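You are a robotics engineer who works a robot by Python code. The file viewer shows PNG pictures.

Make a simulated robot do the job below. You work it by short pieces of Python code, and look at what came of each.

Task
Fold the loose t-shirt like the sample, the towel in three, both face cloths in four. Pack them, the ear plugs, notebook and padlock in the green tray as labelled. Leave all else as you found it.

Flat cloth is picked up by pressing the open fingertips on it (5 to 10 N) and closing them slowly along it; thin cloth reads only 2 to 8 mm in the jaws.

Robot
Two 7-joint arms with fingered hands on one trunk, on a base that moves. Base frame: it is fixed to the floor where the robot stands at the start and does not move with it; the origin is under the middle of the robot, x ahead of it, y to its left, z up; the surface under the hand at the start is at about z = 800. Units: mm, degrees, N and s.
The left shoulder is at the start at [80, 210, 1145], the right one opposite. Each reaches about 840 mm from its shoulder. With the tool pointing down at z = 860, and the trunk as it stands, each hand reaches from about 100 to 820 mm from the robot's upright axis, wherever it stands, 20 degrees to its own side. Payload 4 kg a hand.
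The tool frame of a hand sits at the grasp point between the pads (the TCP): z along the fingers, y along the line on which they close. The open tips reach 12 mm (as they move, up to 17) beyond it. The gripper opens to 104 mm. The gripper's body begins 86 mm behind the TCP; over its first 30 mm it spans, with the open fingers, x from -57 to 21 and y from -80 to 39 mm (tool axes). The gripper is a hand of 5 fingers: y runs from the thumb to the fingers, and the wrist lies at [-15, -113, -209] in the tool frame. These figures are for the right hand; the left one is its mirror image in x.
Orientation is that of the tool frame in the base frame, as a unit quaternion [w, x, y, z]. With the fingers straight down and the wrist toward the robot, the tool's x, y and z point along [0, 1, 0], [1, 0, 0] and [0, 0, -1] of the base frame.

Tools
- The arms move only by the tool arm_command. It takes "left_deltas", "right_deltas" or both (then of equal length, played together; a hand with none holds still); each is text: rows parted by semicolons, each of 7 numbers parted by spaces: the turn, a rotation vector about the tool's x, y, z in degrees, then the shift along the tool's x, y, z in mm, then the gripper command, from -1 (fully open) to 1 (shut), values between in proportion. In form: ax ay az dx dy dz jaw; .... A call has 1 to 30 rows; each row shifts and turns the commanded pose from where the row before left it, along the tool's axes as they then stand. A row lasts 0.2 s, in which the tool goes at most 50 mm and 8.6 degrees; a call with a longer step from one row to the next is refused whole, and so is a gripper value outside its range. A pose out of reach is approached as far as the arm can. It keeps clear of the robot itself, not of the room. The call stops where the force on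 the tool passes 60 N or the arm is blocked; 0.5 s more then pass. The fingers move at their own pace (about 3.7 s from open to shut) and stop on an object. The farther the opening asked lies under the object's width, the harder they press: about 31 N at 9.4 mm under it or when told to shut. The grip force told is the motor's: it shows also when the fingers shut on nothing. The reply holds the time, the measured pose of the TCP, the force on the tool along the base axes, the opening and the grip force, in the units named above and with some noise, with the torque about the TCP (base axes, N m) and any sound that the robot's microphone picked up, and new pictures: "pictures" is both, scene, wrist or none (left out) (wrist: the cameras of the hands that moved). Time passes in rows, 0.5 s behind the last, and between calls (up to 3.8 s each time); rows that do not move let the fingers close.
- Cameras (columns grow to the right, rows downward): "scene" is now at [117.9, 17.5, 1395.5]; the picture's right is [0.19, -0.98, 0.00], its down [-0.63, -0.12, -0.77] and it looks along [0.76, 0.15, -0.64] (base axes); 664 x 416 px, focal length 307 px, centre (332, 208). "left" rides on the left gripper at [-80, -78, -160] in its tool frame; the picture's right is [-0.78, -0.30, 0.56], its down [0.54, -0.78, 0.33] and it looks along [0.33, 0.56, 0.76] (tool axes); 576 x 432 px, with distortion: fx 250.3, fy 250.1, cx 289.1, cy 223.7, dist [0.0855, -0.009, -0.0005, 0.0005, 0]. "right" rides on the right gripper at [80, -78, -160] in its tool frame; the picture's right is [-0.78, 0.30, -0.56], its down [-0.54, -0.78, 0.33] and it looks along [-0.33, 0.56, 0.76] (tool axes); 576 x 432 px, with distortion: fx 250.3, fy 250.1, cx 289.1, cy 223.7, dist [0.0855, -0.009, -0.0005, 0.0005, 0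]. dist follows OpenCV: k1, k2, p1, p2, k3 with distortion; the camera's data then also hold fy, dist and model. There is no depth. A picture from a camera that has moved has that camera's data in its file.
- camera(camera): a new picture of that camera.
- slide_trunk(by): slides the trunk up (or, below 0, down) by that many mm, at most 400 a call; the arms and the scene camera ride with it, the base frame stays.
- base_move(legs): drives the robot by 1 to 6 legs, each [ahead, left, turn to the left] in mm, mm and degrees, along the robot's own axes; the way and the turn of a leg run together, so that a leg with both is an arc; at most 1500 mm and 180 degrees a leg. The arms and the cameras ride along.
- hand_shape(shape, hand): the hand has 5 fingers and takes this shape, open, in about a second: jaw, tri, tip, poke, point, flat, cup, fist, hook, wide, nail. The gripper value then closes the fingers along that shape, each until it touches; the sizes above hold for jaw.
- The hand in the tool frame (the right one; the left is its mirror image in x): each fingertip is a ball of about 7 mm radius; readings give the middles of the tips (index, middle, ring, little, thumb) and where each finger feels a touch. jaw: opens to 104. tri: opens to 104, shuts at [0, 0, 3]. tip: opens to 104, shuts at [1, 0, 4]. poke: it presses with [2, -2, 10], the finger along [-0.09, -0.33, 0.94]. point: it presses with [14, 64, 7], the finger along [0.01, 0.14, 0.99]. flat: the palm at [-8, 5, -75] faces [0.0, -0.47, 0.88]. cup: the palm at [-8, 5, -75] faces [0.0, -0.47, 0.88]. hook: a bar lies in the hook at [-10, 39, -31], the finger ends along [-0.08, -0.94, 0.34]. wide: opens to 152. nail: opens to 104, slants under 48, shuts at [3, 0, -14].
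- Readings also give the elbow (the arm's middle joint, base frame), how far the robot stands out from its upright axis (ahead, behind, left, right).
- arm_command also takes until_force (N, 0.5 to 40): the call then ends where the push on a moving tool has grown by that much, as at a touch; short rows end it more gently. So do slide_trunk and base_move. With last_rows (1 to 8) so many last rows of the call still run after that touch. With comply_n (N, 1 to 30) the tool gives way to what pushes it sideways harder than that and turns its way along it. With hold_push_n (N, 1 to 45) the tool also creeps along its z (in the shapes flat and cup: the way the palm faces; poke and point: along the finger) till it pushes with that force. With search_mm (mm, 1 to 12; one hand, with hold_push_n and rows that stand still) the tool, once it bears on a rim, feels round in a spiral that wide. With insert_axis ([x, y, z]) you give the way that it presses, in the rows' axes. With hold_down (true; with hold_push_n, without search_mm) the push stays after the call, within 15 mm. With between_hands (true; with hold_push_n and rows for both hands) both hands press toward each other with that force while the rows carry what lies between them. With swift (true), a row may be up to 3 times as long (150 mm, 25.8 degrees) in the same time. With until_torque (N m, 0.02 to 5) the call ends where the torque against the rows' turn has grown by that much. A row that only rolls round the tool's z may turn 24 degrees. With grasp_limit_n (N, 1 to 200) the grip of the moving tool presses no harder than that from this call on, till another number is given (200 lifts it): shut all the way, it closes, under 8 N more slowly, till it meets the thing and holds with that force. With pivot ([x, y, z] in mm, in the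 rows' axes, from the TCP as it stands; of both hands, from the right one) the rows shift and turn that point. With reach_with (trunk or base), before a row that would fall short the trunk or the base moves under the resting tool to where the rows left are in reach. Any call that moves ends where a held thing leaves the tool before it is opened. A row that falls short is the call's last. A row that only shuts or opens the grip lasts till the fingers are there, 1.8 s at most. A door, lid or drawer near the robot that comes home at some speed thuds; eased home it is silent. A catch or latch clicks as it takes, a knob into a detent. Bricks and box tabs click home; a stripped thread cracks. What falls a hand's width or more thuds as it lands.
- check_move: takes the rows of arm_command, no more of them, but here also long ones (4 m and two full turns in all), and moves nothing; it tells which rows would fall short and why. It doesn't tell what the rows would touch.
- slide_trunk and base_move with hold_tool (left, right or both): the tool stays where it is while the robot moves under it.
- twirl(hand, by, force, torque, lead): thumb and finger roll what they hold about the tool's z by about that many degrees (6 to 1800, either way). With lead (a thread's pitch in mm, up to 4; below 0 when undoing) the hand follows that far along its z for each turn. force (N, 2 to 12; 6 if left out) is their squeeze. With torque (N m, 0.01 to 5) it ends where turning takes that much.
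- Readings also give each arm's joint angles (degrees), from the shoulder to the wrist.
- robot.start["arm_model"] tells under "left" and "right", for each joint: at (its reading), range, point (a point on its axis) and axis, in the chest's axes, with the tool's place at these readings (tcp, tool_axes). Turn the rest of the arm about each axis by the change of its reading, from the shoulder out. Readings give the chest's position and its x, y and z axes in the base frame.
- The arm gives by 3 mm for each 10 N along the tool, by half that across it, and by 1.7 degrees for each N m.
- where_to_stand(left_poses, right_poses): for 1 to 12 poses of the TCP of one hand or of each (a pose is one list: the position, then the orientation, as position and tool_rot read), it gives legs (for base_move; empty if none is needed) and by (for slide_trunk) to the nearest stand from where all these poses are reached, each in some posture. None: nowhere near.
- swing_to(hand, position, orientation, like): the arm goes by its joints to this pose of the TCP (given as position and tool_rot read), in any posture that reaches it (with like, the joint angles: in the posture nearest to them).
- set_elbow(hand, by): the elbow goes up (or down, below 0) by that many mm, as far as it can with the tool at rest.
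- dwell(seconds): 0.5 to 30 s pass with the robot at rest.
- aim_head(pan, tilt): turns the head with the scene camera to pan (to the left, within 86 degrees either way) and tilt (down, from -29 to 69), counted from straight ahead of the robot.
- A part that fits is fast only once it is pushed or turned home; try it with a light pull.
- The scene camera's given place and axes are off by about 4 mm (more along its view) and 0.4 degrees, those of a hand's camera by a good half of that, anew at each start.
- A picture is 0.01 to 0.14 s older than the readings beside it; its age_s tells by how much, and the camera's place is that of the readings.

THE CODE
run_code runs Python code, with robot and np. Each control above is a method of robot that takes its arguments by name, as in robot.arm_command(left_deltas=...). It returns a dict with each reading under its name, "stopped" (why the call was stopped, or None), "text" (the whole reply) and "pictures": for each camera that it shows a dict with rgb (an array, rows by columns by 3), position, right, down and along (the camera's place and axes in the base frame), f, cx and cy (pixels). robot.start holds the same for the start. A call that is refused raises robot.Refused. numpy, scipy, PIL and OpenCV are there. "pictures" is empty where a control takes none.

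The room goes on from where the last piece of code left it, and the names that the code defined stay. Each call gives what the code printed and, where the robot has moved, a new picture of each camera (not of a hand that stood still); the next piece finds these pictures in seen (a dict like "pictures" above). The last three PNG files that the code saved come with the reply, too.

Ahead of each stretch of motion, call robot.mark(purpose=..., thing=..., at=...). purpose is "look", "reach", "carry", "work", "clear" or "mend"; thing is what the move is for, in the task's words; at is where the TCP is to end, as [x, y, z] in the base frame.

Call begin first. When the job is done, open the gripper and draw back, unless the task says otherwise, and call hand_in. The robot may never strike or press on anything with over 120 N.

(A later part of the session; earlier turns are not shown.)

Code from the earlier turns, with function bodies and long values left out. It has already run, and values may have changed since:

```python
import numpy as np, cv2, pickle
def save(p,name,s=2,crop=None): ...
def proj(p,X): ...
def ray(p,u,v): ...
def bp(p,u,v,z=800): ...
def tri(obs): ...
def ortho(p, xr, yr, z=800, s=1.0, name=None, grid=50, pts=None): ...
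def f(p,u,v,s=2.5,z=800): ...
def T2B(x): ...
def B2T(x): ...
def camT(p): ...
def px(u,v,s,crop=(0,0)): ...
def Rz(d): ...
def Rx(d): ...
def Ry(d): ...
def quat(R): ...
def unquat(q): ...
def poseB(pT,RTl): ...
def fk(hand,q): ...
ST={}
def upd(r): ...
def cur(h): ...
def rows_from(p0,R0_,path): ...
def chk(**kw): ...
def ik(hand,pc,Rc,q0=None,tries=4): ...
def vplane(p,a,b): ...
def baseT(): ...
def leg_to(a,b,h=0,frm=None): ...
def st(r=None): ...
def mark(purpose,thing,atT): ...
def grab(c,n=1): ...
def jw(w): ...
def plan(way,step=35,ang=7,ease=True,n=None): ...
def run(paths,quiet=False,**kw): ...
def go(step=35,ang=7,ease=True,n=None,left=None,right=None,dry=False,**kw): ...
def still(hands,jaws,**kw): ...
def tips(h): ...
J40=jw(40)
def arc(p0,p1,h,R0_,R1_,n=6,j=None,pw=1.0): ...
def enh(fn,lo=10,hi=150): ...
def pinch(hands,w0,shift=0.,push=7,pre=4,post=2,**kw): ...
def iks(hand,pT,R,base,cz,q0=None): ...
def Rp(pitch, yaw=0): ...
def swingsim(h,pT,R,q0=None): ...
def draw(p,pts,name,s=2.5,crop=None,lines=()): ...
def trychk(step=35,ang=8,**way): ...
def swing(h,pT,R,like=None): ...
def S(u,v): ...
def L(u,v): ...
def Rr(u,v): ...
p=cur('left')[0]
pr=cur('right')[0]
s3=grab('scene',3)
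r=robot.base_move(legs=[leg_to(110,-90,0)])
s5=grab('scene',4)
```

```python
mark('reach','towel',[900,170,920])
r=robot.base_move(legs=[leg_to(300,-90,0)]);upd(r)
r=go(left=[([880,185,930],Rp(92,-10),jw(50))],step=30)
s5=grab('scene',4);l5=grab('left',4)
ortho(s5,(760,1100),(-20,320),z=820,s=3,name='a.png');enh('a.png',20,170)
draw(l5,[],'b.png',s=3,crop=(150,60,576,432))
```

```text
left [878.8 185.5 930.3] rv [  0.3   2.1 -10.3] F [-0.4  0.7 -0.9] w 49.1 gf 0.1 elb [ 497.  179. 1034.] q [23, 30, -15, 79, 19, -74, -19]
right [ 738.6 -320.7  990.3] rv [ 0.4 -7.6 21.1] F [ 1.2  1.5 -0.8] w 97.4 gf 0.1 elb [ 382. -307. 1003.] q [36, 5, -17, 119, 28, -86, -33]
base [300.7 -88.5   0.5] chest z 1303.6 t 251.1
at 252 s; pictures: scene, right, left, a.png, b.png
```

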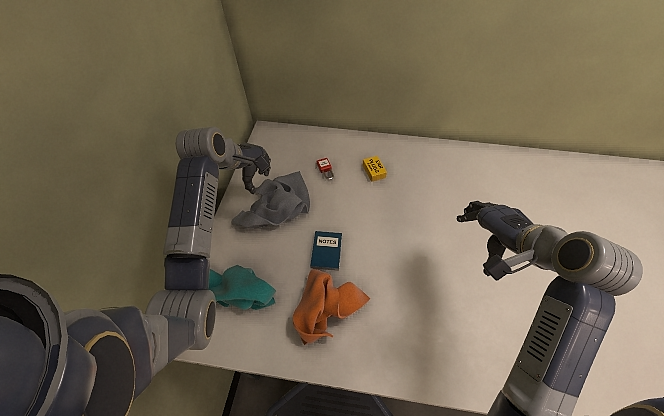

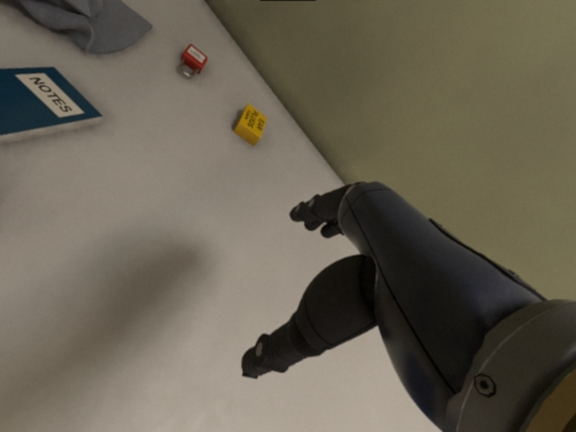

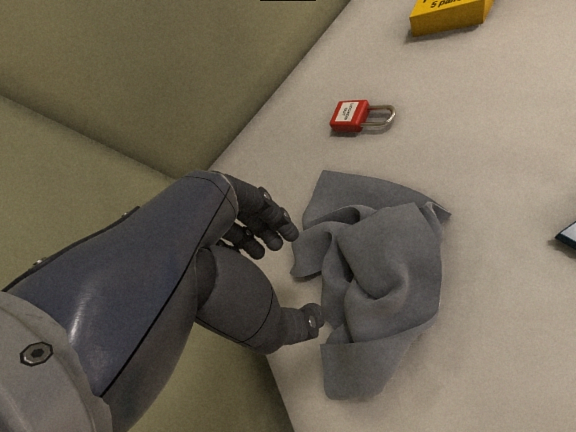

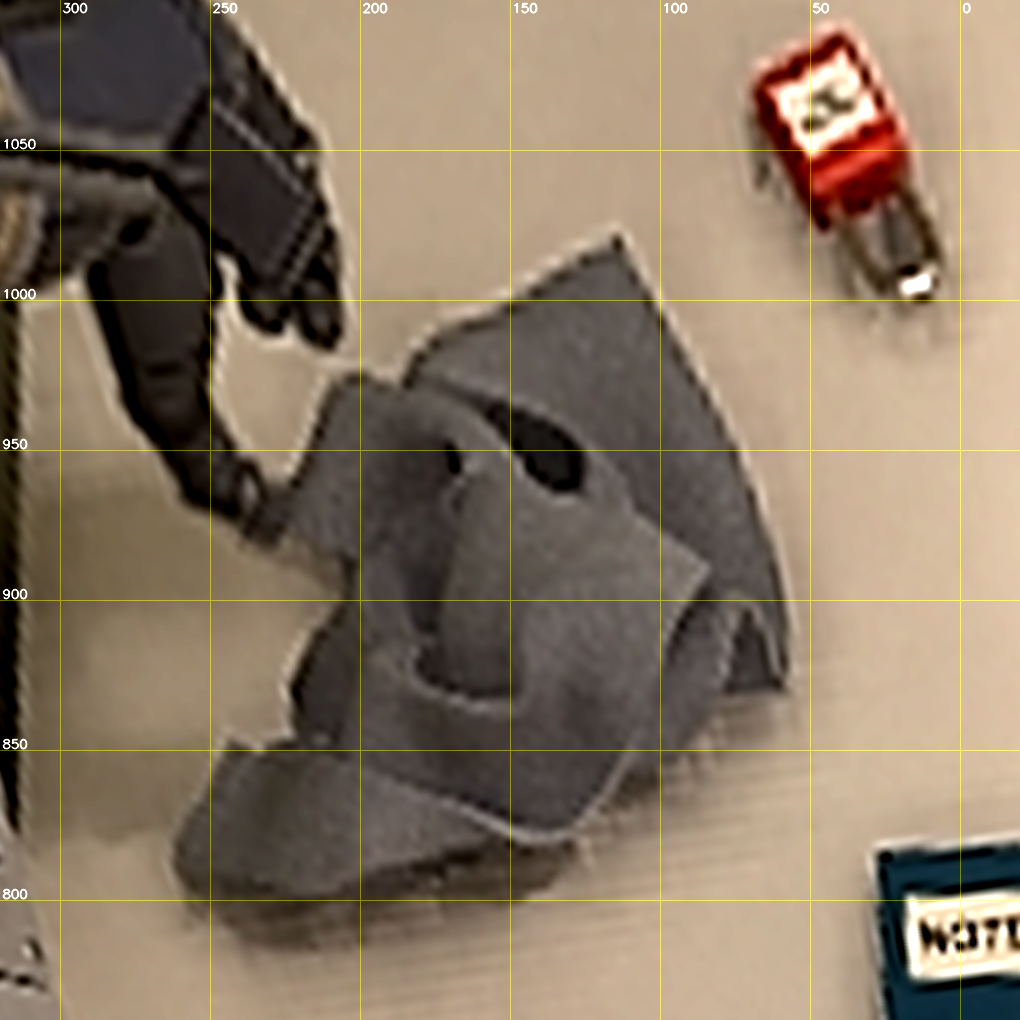

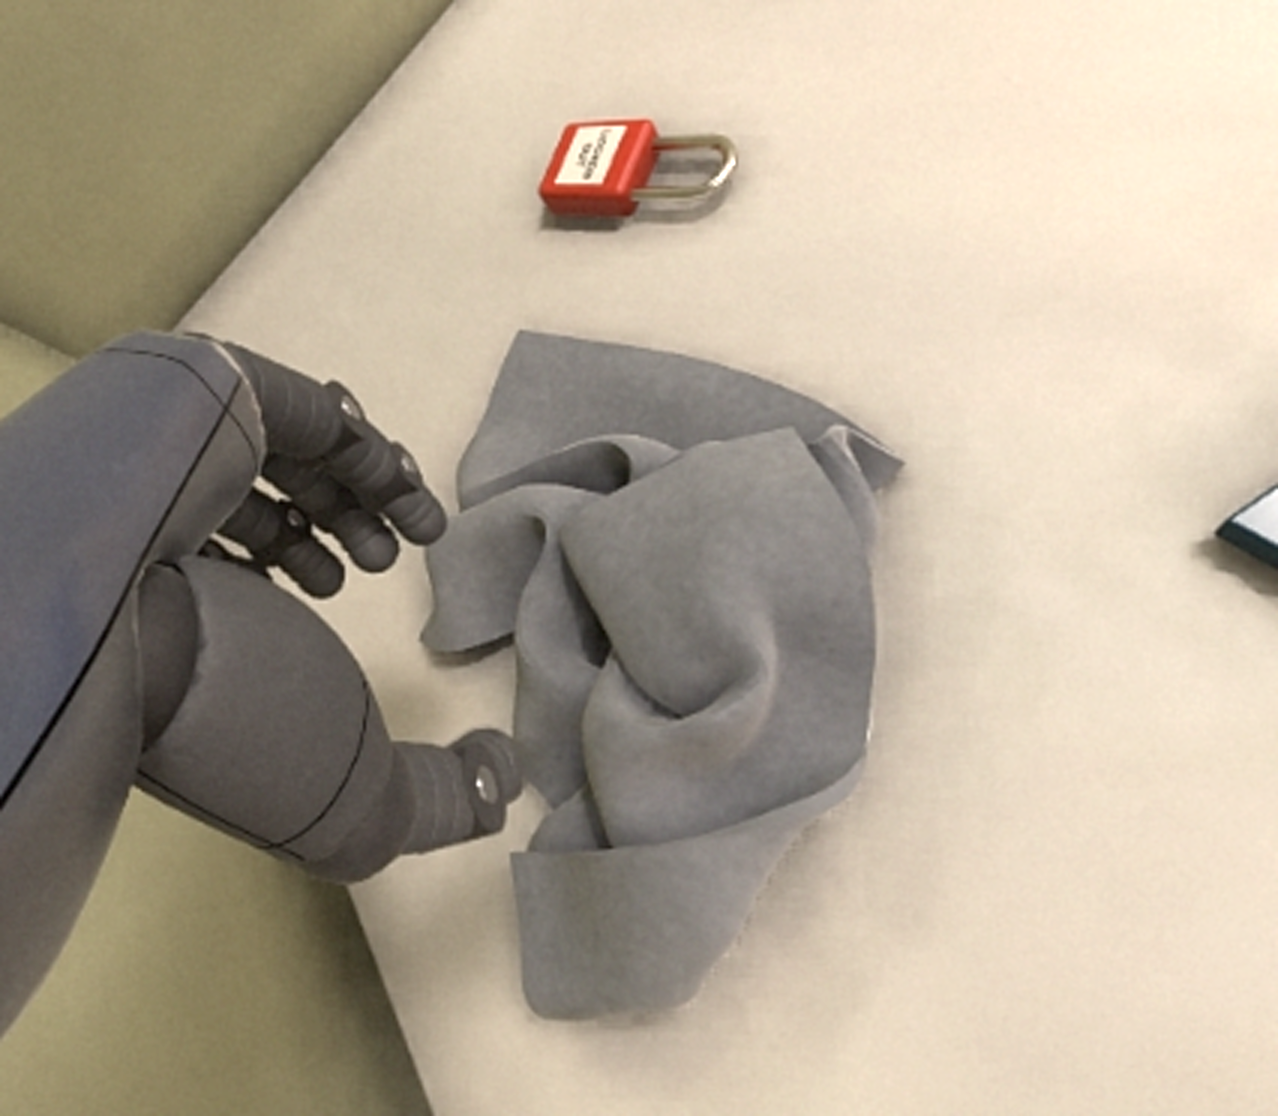

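```python
r5=grab('right',4)
draw(s5,[],'a.png',s=12,crop=(225,160,325,240));draw(l5,[],'b.png',s=6,crop=(280,160,470,410));draw(r5,[],'c.png',s=7,crop=(0,0,170,80))
```

```text
at 254 s; pictures: a.png, b.png, c.png
```

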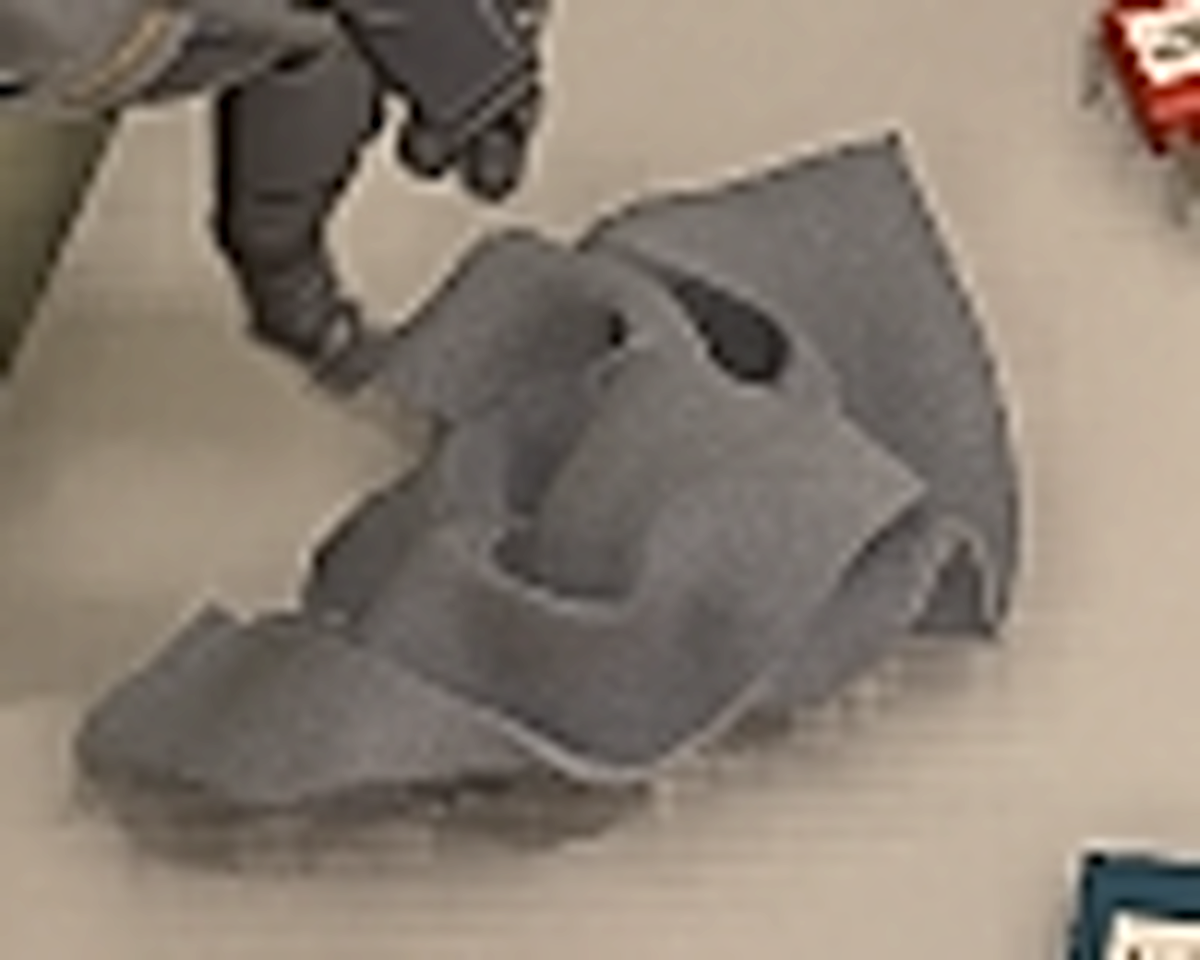

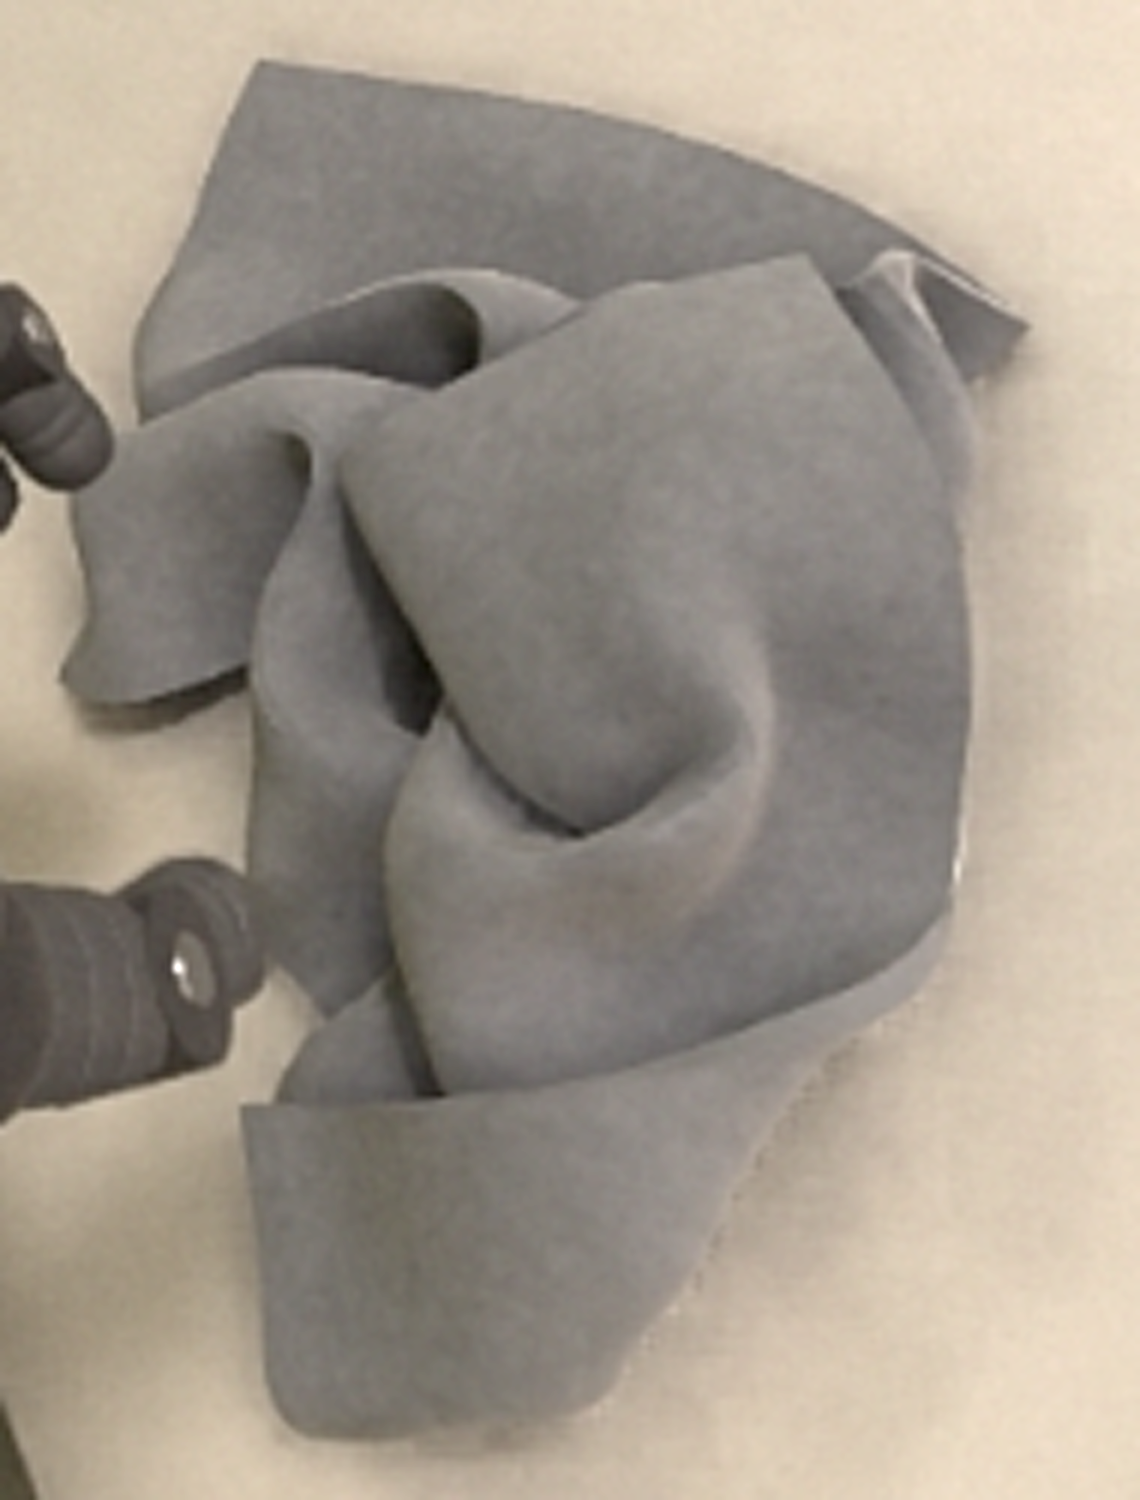

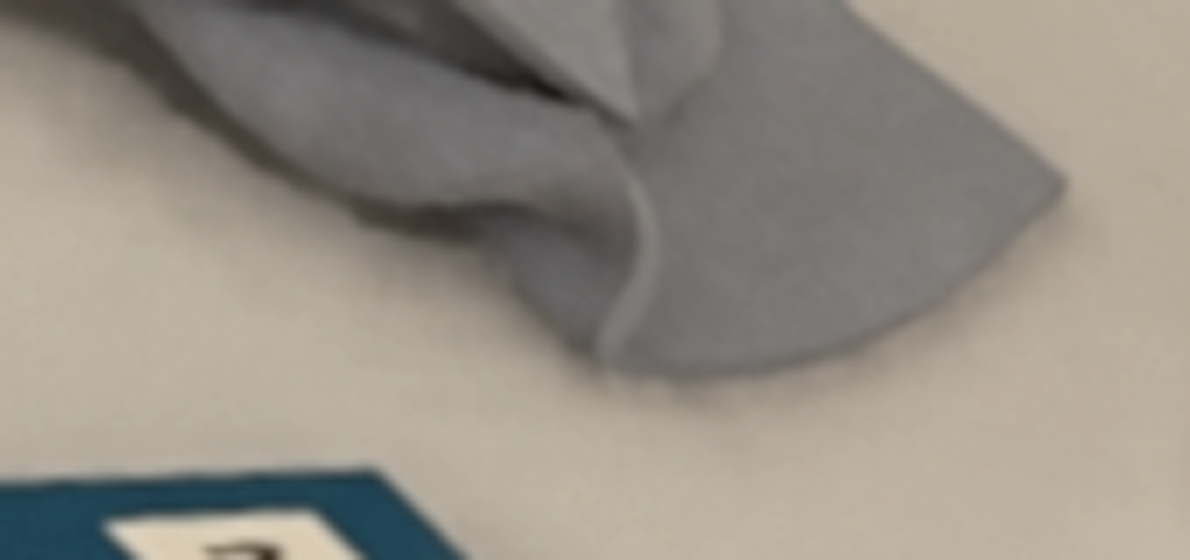

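```python
S=lambda u,v:(s5,*px(u,v,12,(225,160)));L=lambda u,v:(l5,*px(u,v,6,(280,160)));Rr=lambda u,v:(r5,*px(u,v,7,(0,0)))
print('C1',tri([S(897,132),L(258,60),Rr(1070,183)]))
print('C2',tri([S(930,487),L(806,256),Rr(638,125)]),tri([S(930,487),L(806,256)]))
print('C3',tri([S(208,604),L(240,1105)]))
print('fold tip',tri([S(1003,640),L(1030,326),Rr(600,362)]))
print('ridge',tri([S(955,520),L(900,255),Rr(635,180)]))
print('C2 edge end',tri([S(600,380),L(342,465)]))
print('edge bend',tri([S(620,778),L(950,900)]))
print('C3 side',tri([S(75,750),L(280,1420)]))
print('loop',tri([S(780,345),L(470,300)]))
print('crease',tri([S(630,612),L(750,735)]))
```

```text
C1 (array([1031.1,  117.7,  808.8]), array([1.2, 2.1, 2.1]))
C2 (array([894.9,  78. , 841.8]), array([0.7, 1. , 1.5])) (array([896.7,  77.7, 840.1]), array([0.1, 0.1]))
C3 (array([848.5, 241.6, 827.6]), array([1.4, 1.4]))
fold tip (array([875.8,  59.2, 808.7]), array([1.2, 0.5, 1.7]))
ridge (array([887.5,  69.5, 839.1]), array([1.3, 0.8, 1.3]))
C2 edge end (array([920.1, 160. , 838.9]), array([3.7, 3.7]))
edge bend (array([814.1, 131. , 831.3]), array([1.5, 1.5]))
C3 side (array([809.2, 263. , 822. ]), array([2.6, 2.6]))
loop (array([926.6, 119.8, 848. ]), array([0.3, 0.3]))
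crease (array([841.2, 133.2, 856.7]), array([0., 0.]))
at 254 s; pictures: none, as the robot has not moved
```

```python
for z in (806,815,822):
    print(z,[bp(*L(u,v),z).round() .tolist() for u,v in((275,1100),(330,1020),(390,970),(250,880))],[bp(*S(u,v),z).round().tolist() for u,v in((305,600),(335,620),(315,560))])
ortho(l5,(780,960),(50,290),z=828,s=5,name='a.png',grid=20);enh('a.png',20,170)
print(l5['position'])
```

```text
806 [[850.0, 247.0, 806.0], [855.0, 229.0, 806.0], [856.0, 214.0, 806.0], [884.0, 228.0, 806.0]] [[866.0, 227.0, 806.0], [862.0, 218.0, 806.0], [878.0, 228.0, 806.0]]
815 [[848.0, 243.0, 815.0], [853.0, 225.0, 815.0], [854.0, 211.0, 815.0], [881.0, 225.0, 815.0]] [[860.0, 223.0, 815.0], [856.0, 215.0, 815.0], [872.0, 224.0, 815.0]]
822 [[847.0, 239.0, 822.0], [852.0, 223.0, 822.0], [852.0, 208.0, 822.0], [879.0, 222.0, 822.0]] [[856.0, 220.0, 822.0], [851.0, 212.0, 822.0], [867.0, 222.0, 822.0]]
[ 793.24080041  117.93189799 1092.2       ]
at 254 s; pictures: a.png
```

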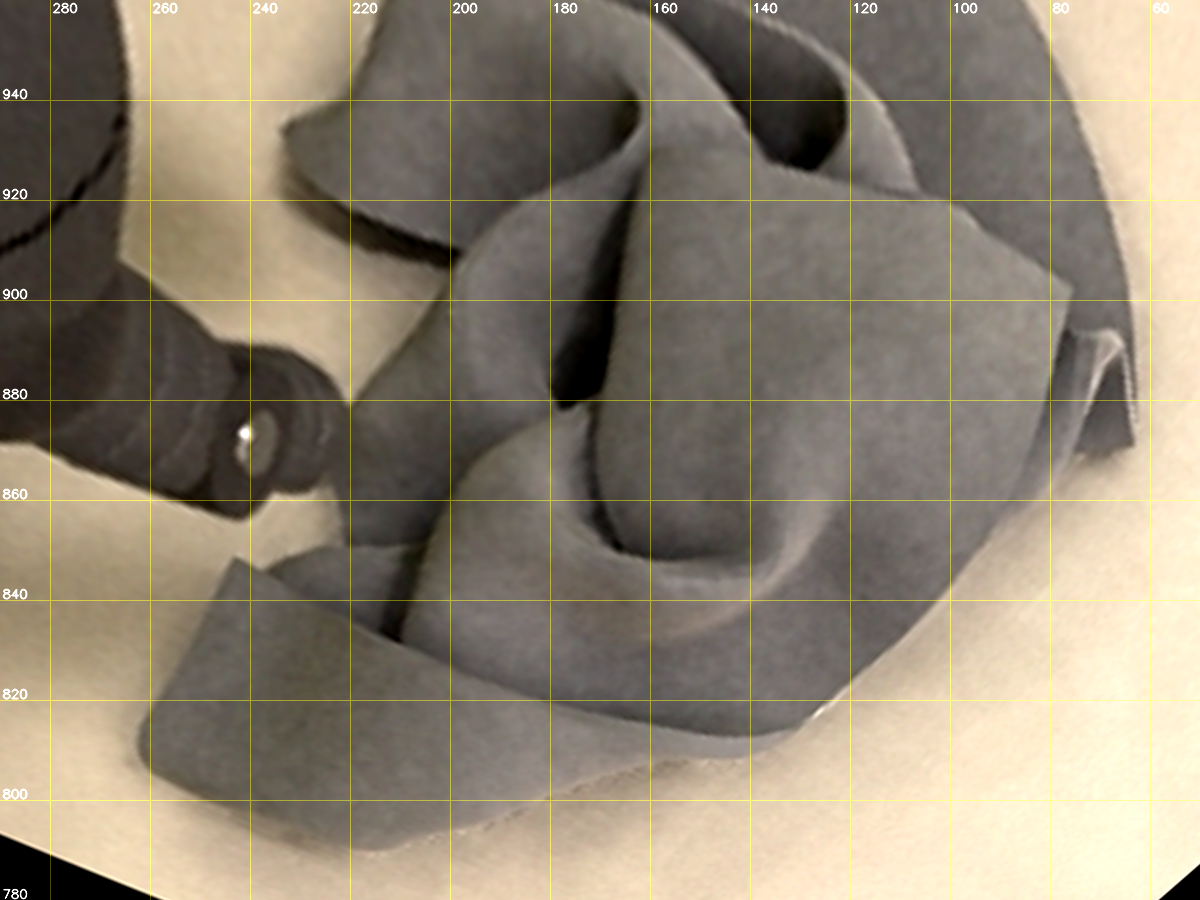

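```python
u=np.array([.92,.39,0]);xv=np.array([-.39,.92,0]);C3=np.array([848.5,241.6,0])
RG=Rp(118,23)
p1=C3-11*u+6*xv+[0,0,835]
mark('reach','towel',p1)
r=go(left=[(p1+[8,-8,50],Rp(112,15),J40),(p1+[0,0,22],RG,J40)],step=20,ang=6)
print(ST['stands out'],tips('left'))
l6=grab('left',3);draw(l6,[[848.5,241.6,827.6]],'a.png',s=4,crop=(200,150,450,400))
```

```text
left [835.9 242.1 857. ] rv [-5.8 27.6 23. ] F [1.  1.7 1.1] w 41.3 gf 0.0 elb [ 535.  189. 1057.] q [22, 38, -11, 56, 5, -85, 10]
right [ 738.8 -320.5  990.3] rv [ 0.4 -7.6 21.1] F [ 1.2  1.6 -0.8] w 97.4 gf 0.0 elb [ 382. -307. 1003.] q [36, 5, -17, 119, 28, -86, -33]
base [300.7 -88.5   0.5] chest z 1303.7 t 256.5
[610.0, 270.0, 410.0, 340.0] [[858.2 245.7 841.3]
 [852.5 261.9 840. ]
 [847.6 277.8 843.6]
 [848.8 293.7 853.8]
 [812.3 231.8 867.8]]
at 257 s; pictures: scene, left, a.png
```

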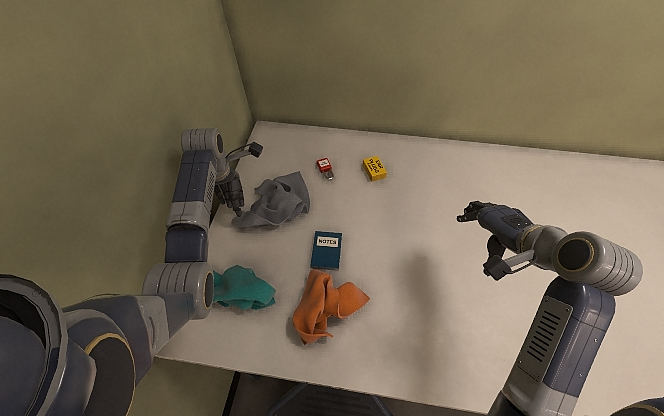

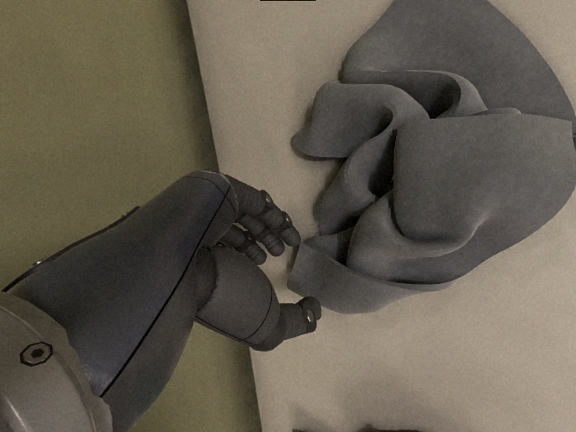

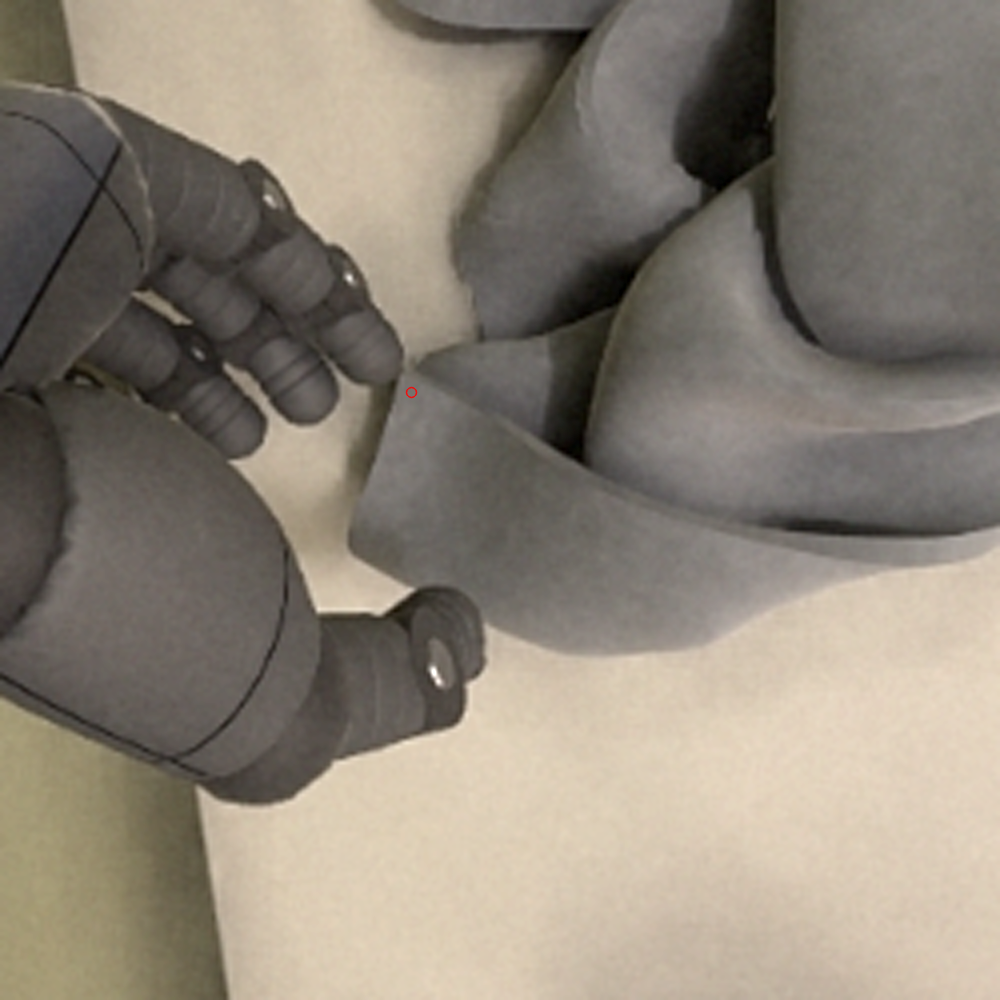

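```python
L6=lambda u,v:(l6,*px(u,v,4,(200,150)))
print(tri([L(240,1105),L6(409,367)]),tri([L(240,1105),L6(409,367),S(208,604)]))
print('lower fold',tri([L(330,1020),L6(482,340)]))
print('side',tri([L(275,1410),L6(348,545)]))
draw(l6,[],'a.png',s=10,crop=(270,215,370,315))
```

```text
(array([851.9, 247.3, 814.8]), array([1.9, 1.9])) (array([851.9, 244.4, 820.5]), array([2.7, 1.5, 1.2]))
lower fold (array([855.7, 230. , 803.6]), array([0.2, 0.2]))
side (array([811.8, 269.7, 813.6]), array([0.8, 0.8]))
at 257 s; pictures: a.png
```

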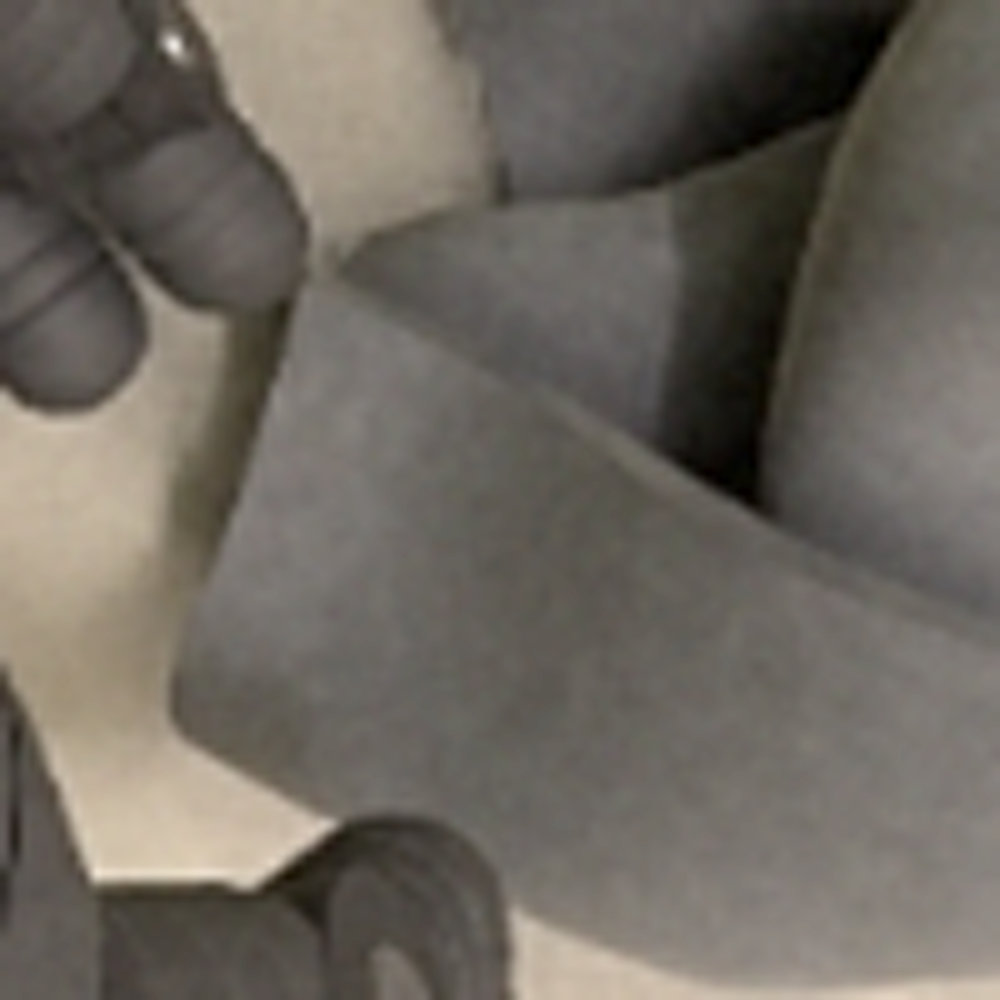

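```python
u=np.array([.97,-.24,0]);C1=np.array([1031,118,0]);RG=Rp(90,-14);J36=jw(36)
p1=C1-38*u+[0,-2,0]
mark('reach','towel',p1+[0,0,812])
r=go(left=[([870,215,900],Rp(108,12),J36),([965,145,895],Rp(94,-8),J36),(p1+[0,0,840],RG,J36)],step=26,ang=7)
l6=grab('left',3);ortho(l6,(900,1100),(20,220),z=804,s=4,name='a.png',pts=tips('left'),grid=20)
```

```text
left [993.8 124.5 840.7] rv [  0.1   0.1 -14.2] F [ 0.5 -0.1  0.8] w 36.5 gf 0.1 elb [ 587.  158. 1092.] q [9, 49, -13, 30, 24, -44, -24]
right [ 738.7 -320.7  990.3] rv [ 0.4 -7.6 21.1] F [ 1.2  2.6 -1.3] w 97.4 gf 0.0 elb [ 381. -307. 1003.] q [37, 5, -17, 119, 28, -86, -33]
base [300.7 -88.5   0.5] chest z 1303.7 t 259.6
at 260 s; pictures: scene, left, a.png
```

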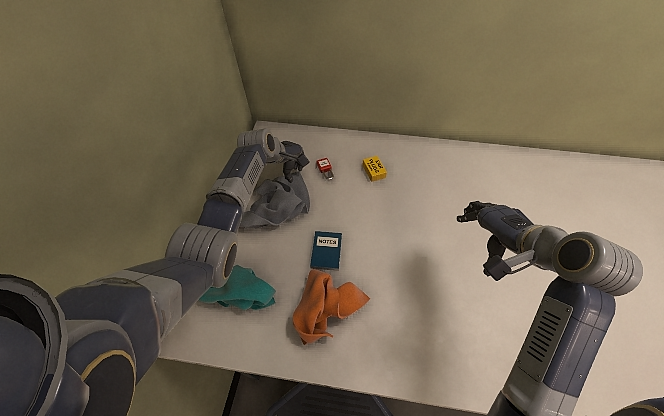

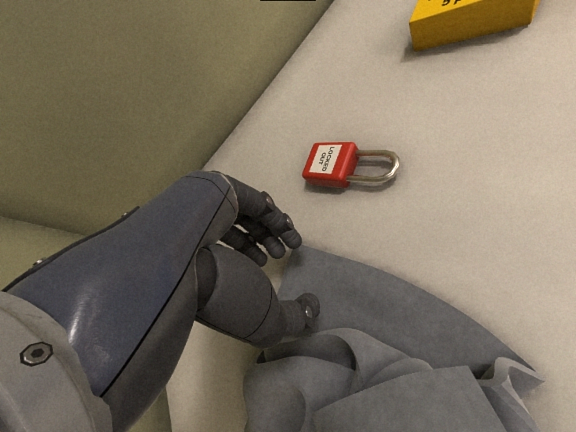

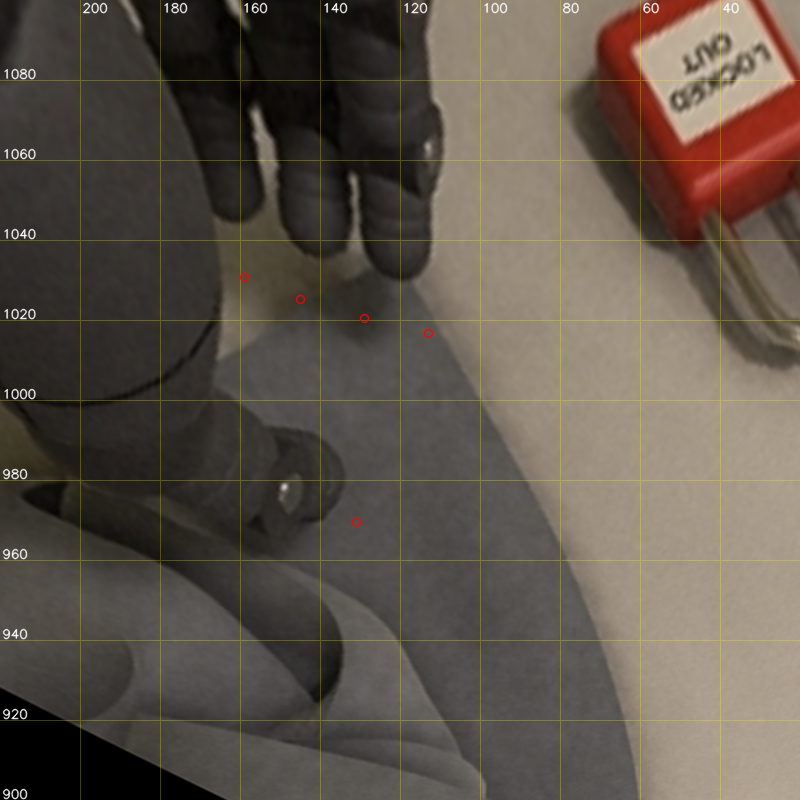

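```python
r=go(left=[([997,126,816],RG)],step=12,quiet=True)
r=pinch(['left'],36,shift=0,pre=5,grasp_limit_n=16)
mark('carry','towel',[900,140,1050])
r=go(left=[([990,128,870],RG)],step=15)
print(ST['left_fingertips'])
```

```text
left [1000.4  125.5  812.8] rv [ -0.1  -0.9 -14.2] F [ 1.2 -0.4  8.2] w 5.0 gf 16.1 elb [ 601.  154. 1106.] q [7, 53, -11, 18, 29, -35, -30]
right [ 738.9 -321.3  990.2] rv [ 0.4 -7.6 21.1] F [ 0.6  2.3 -1.5] w 97.4 gf 0.1 elb [ 382. -308. 1003.] q [36, 5, -17, 118, 28, -86, -33]
base [300.7 -88.5   0.5] chest z 1303.7 t 267.7
STOPPED stopped in row 3 (left hand): the held thing left the tool; the commanded pose is now the measured one
left [990.6 127.4 839. ] rv [  0.1   0.1 -14.1] F [ 1.4 -0.6 -1.9] w 0.0 gf 5.2 elb [ 584.  159. 1089.] q [9, 48, -13, 31, 24, -44, -24]
right [ 738.9 -321.   990.3] rv [ 0.4 -7.6 21.1] F [ 1.1  2.  -0.2] w 97.4 gf 0.0 elb [ 382. -307. 1003.] q [36, 5, -17, 119, 28, -86, -33]
base [300.7 -88.5   0.5] chest z 1303.6 t 268.8
[[-7.6, 6.0, 5.6], [10.9, 4.4, 4.5], [26.5, 0.5, -0.1], [43.4, 1.2, -12.4], [0.9, -4.0, 3.4]]
at 269 s; pictures: scene, left
```

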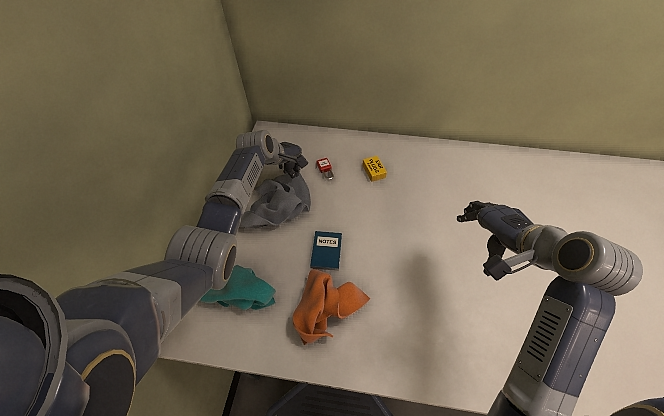

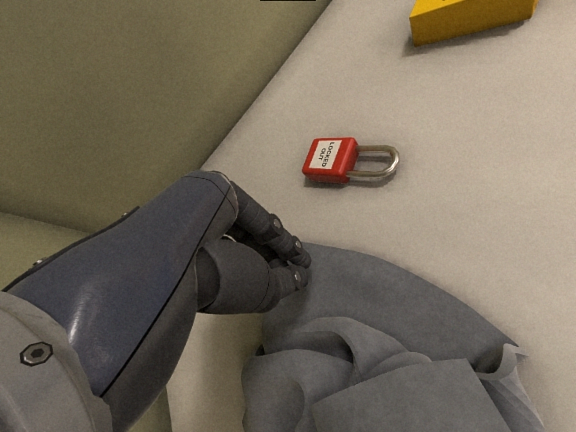

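```python
l7=grab('left',4);s7=grab('scene',3);r7=grab('right',3)
draw(l7,[],'a.png',s=4,crop=(220,190,560,432));ortho(l7,(900,1100),(20,220),z=804,s=4,name='b.png',pts=tips('left'),grid=20)
draw(r7,[],'c.png',s=6,crop=(20,0,220,100))
```

```text
at 272 s; pictures: a.png, b.png, c.png
```

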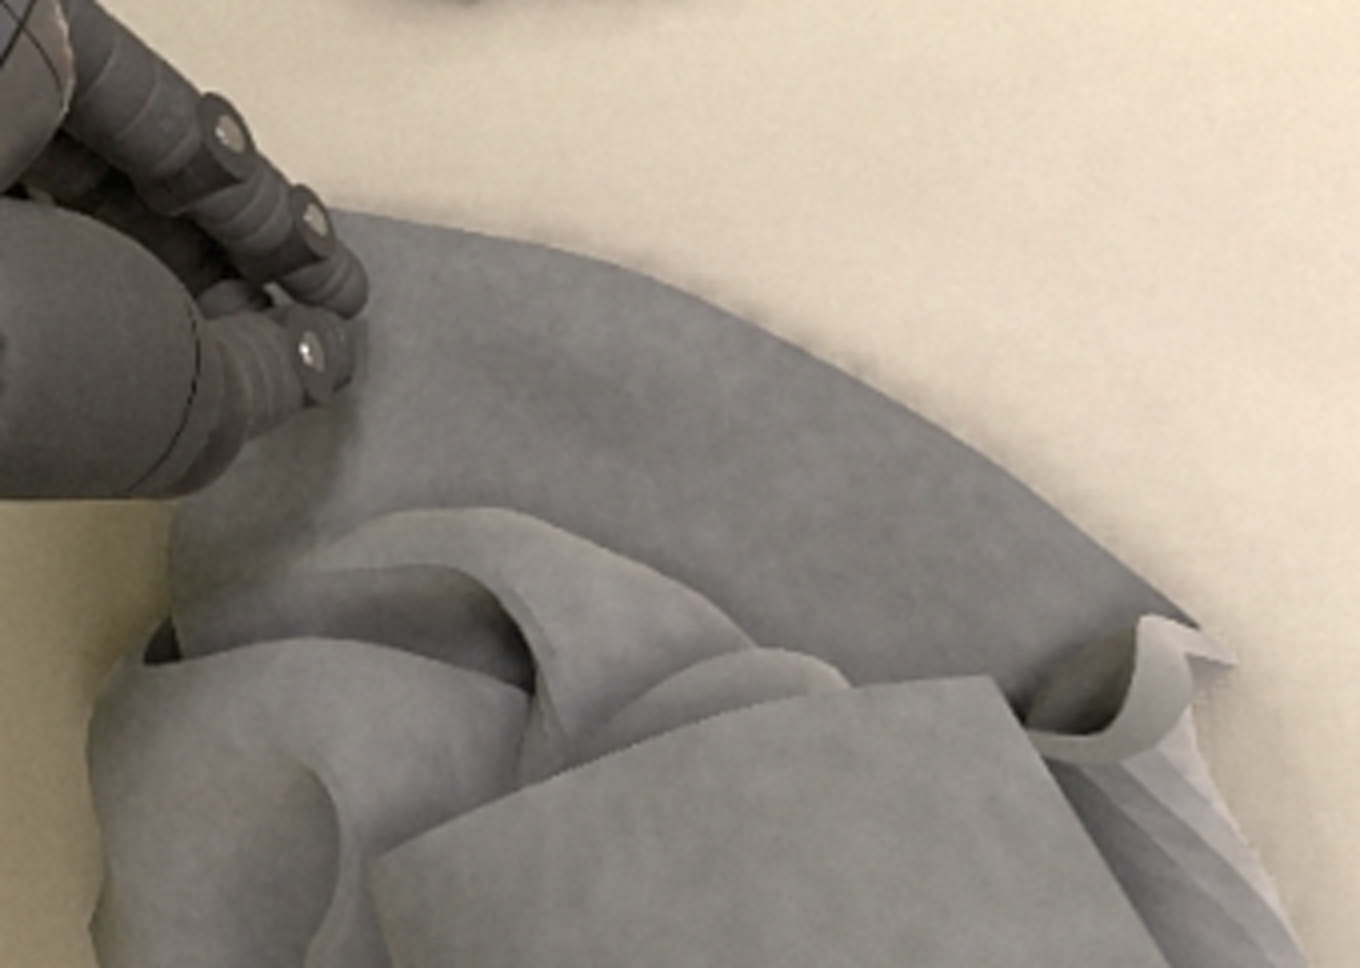

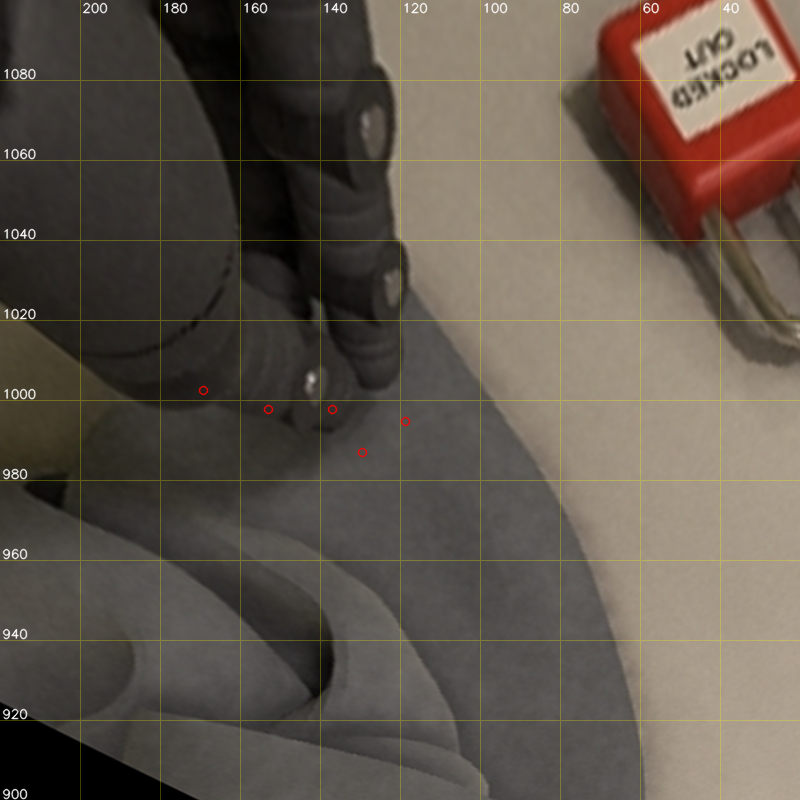

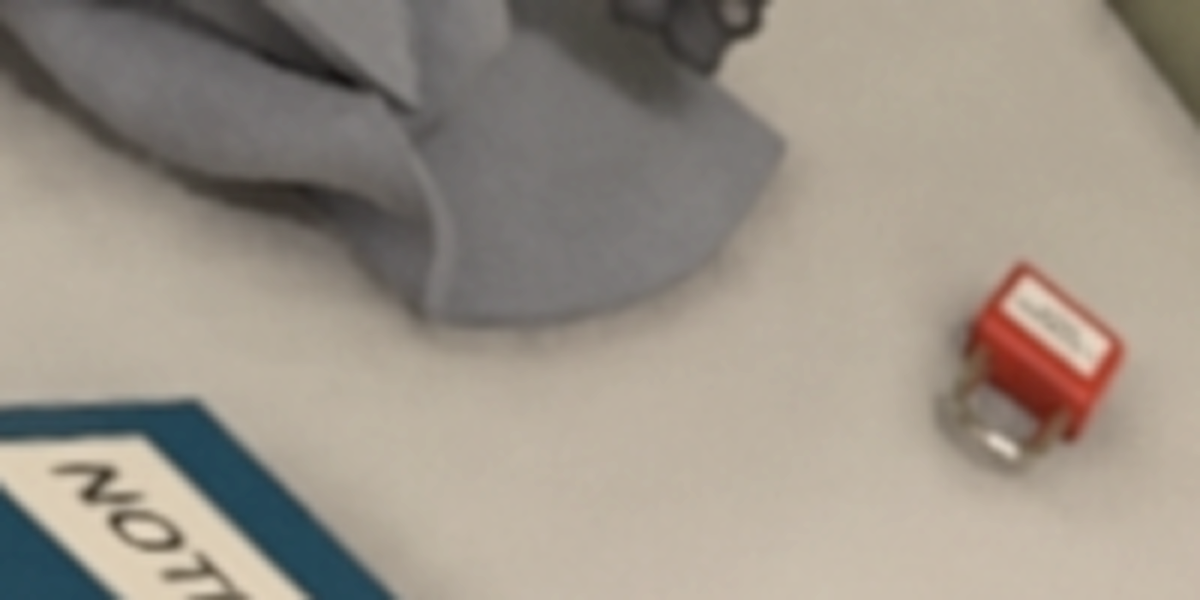

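```python
print(tri([(r7,*px(785,145,6,(20,0))),S(897,132)]))
mark('mend','towel',[1009,123,812])
J54=jw(54)
r=go(left=[([965,128,860],RG,jw(30))],n=5,quiet=True)
r=robot.base_move(legs=[leg_to(350,-88,0.5)]);upd(r)
r=go(left=[([1010,122,845],RG,J54),([1010,122,817],RG,J54)],n=6,quiet=True)
r=still(['left'],[J54]*5,hold_push_n=9)
print(tips('left'))
l7=grab('left',2);draw(l7,[],'a.png',s=4,crop=(220,170,480,400))
```

```text
(array([1024.7,  115.5,  813.4]), array([1.8, 1.8]))
left [1009.8  121.6  813.2] rv [  0.1   0.2 -14.1] F [ 1.  -0.2  8.1] w 52.6 gf 0.1 elb [ 604.  157. 1064.] q [10, 41, -13, 38, 23, -44, -23]
right [ 788.3 -320.8  990.1] rv [ 0.4 -7.6 21.1] F [-0.1  2.  -2.2] w 97.4 gf 0.1 elb [ 431. -307. 1003.] q [36, 5, -17, 118, 28, -86, -33]
base [352.5 -90.8   0.6] chest z 1303.7 t 278.0
[[1041.5  107.7  809.5]
 [1045.5  124.9  809.1]
 [1049.5  140.5  812.5]
 [1055.4  154.5  825.4]
 [ 975.7  130.   810.1]]
at 278 s; pictures: scene, right, left, a.png
```

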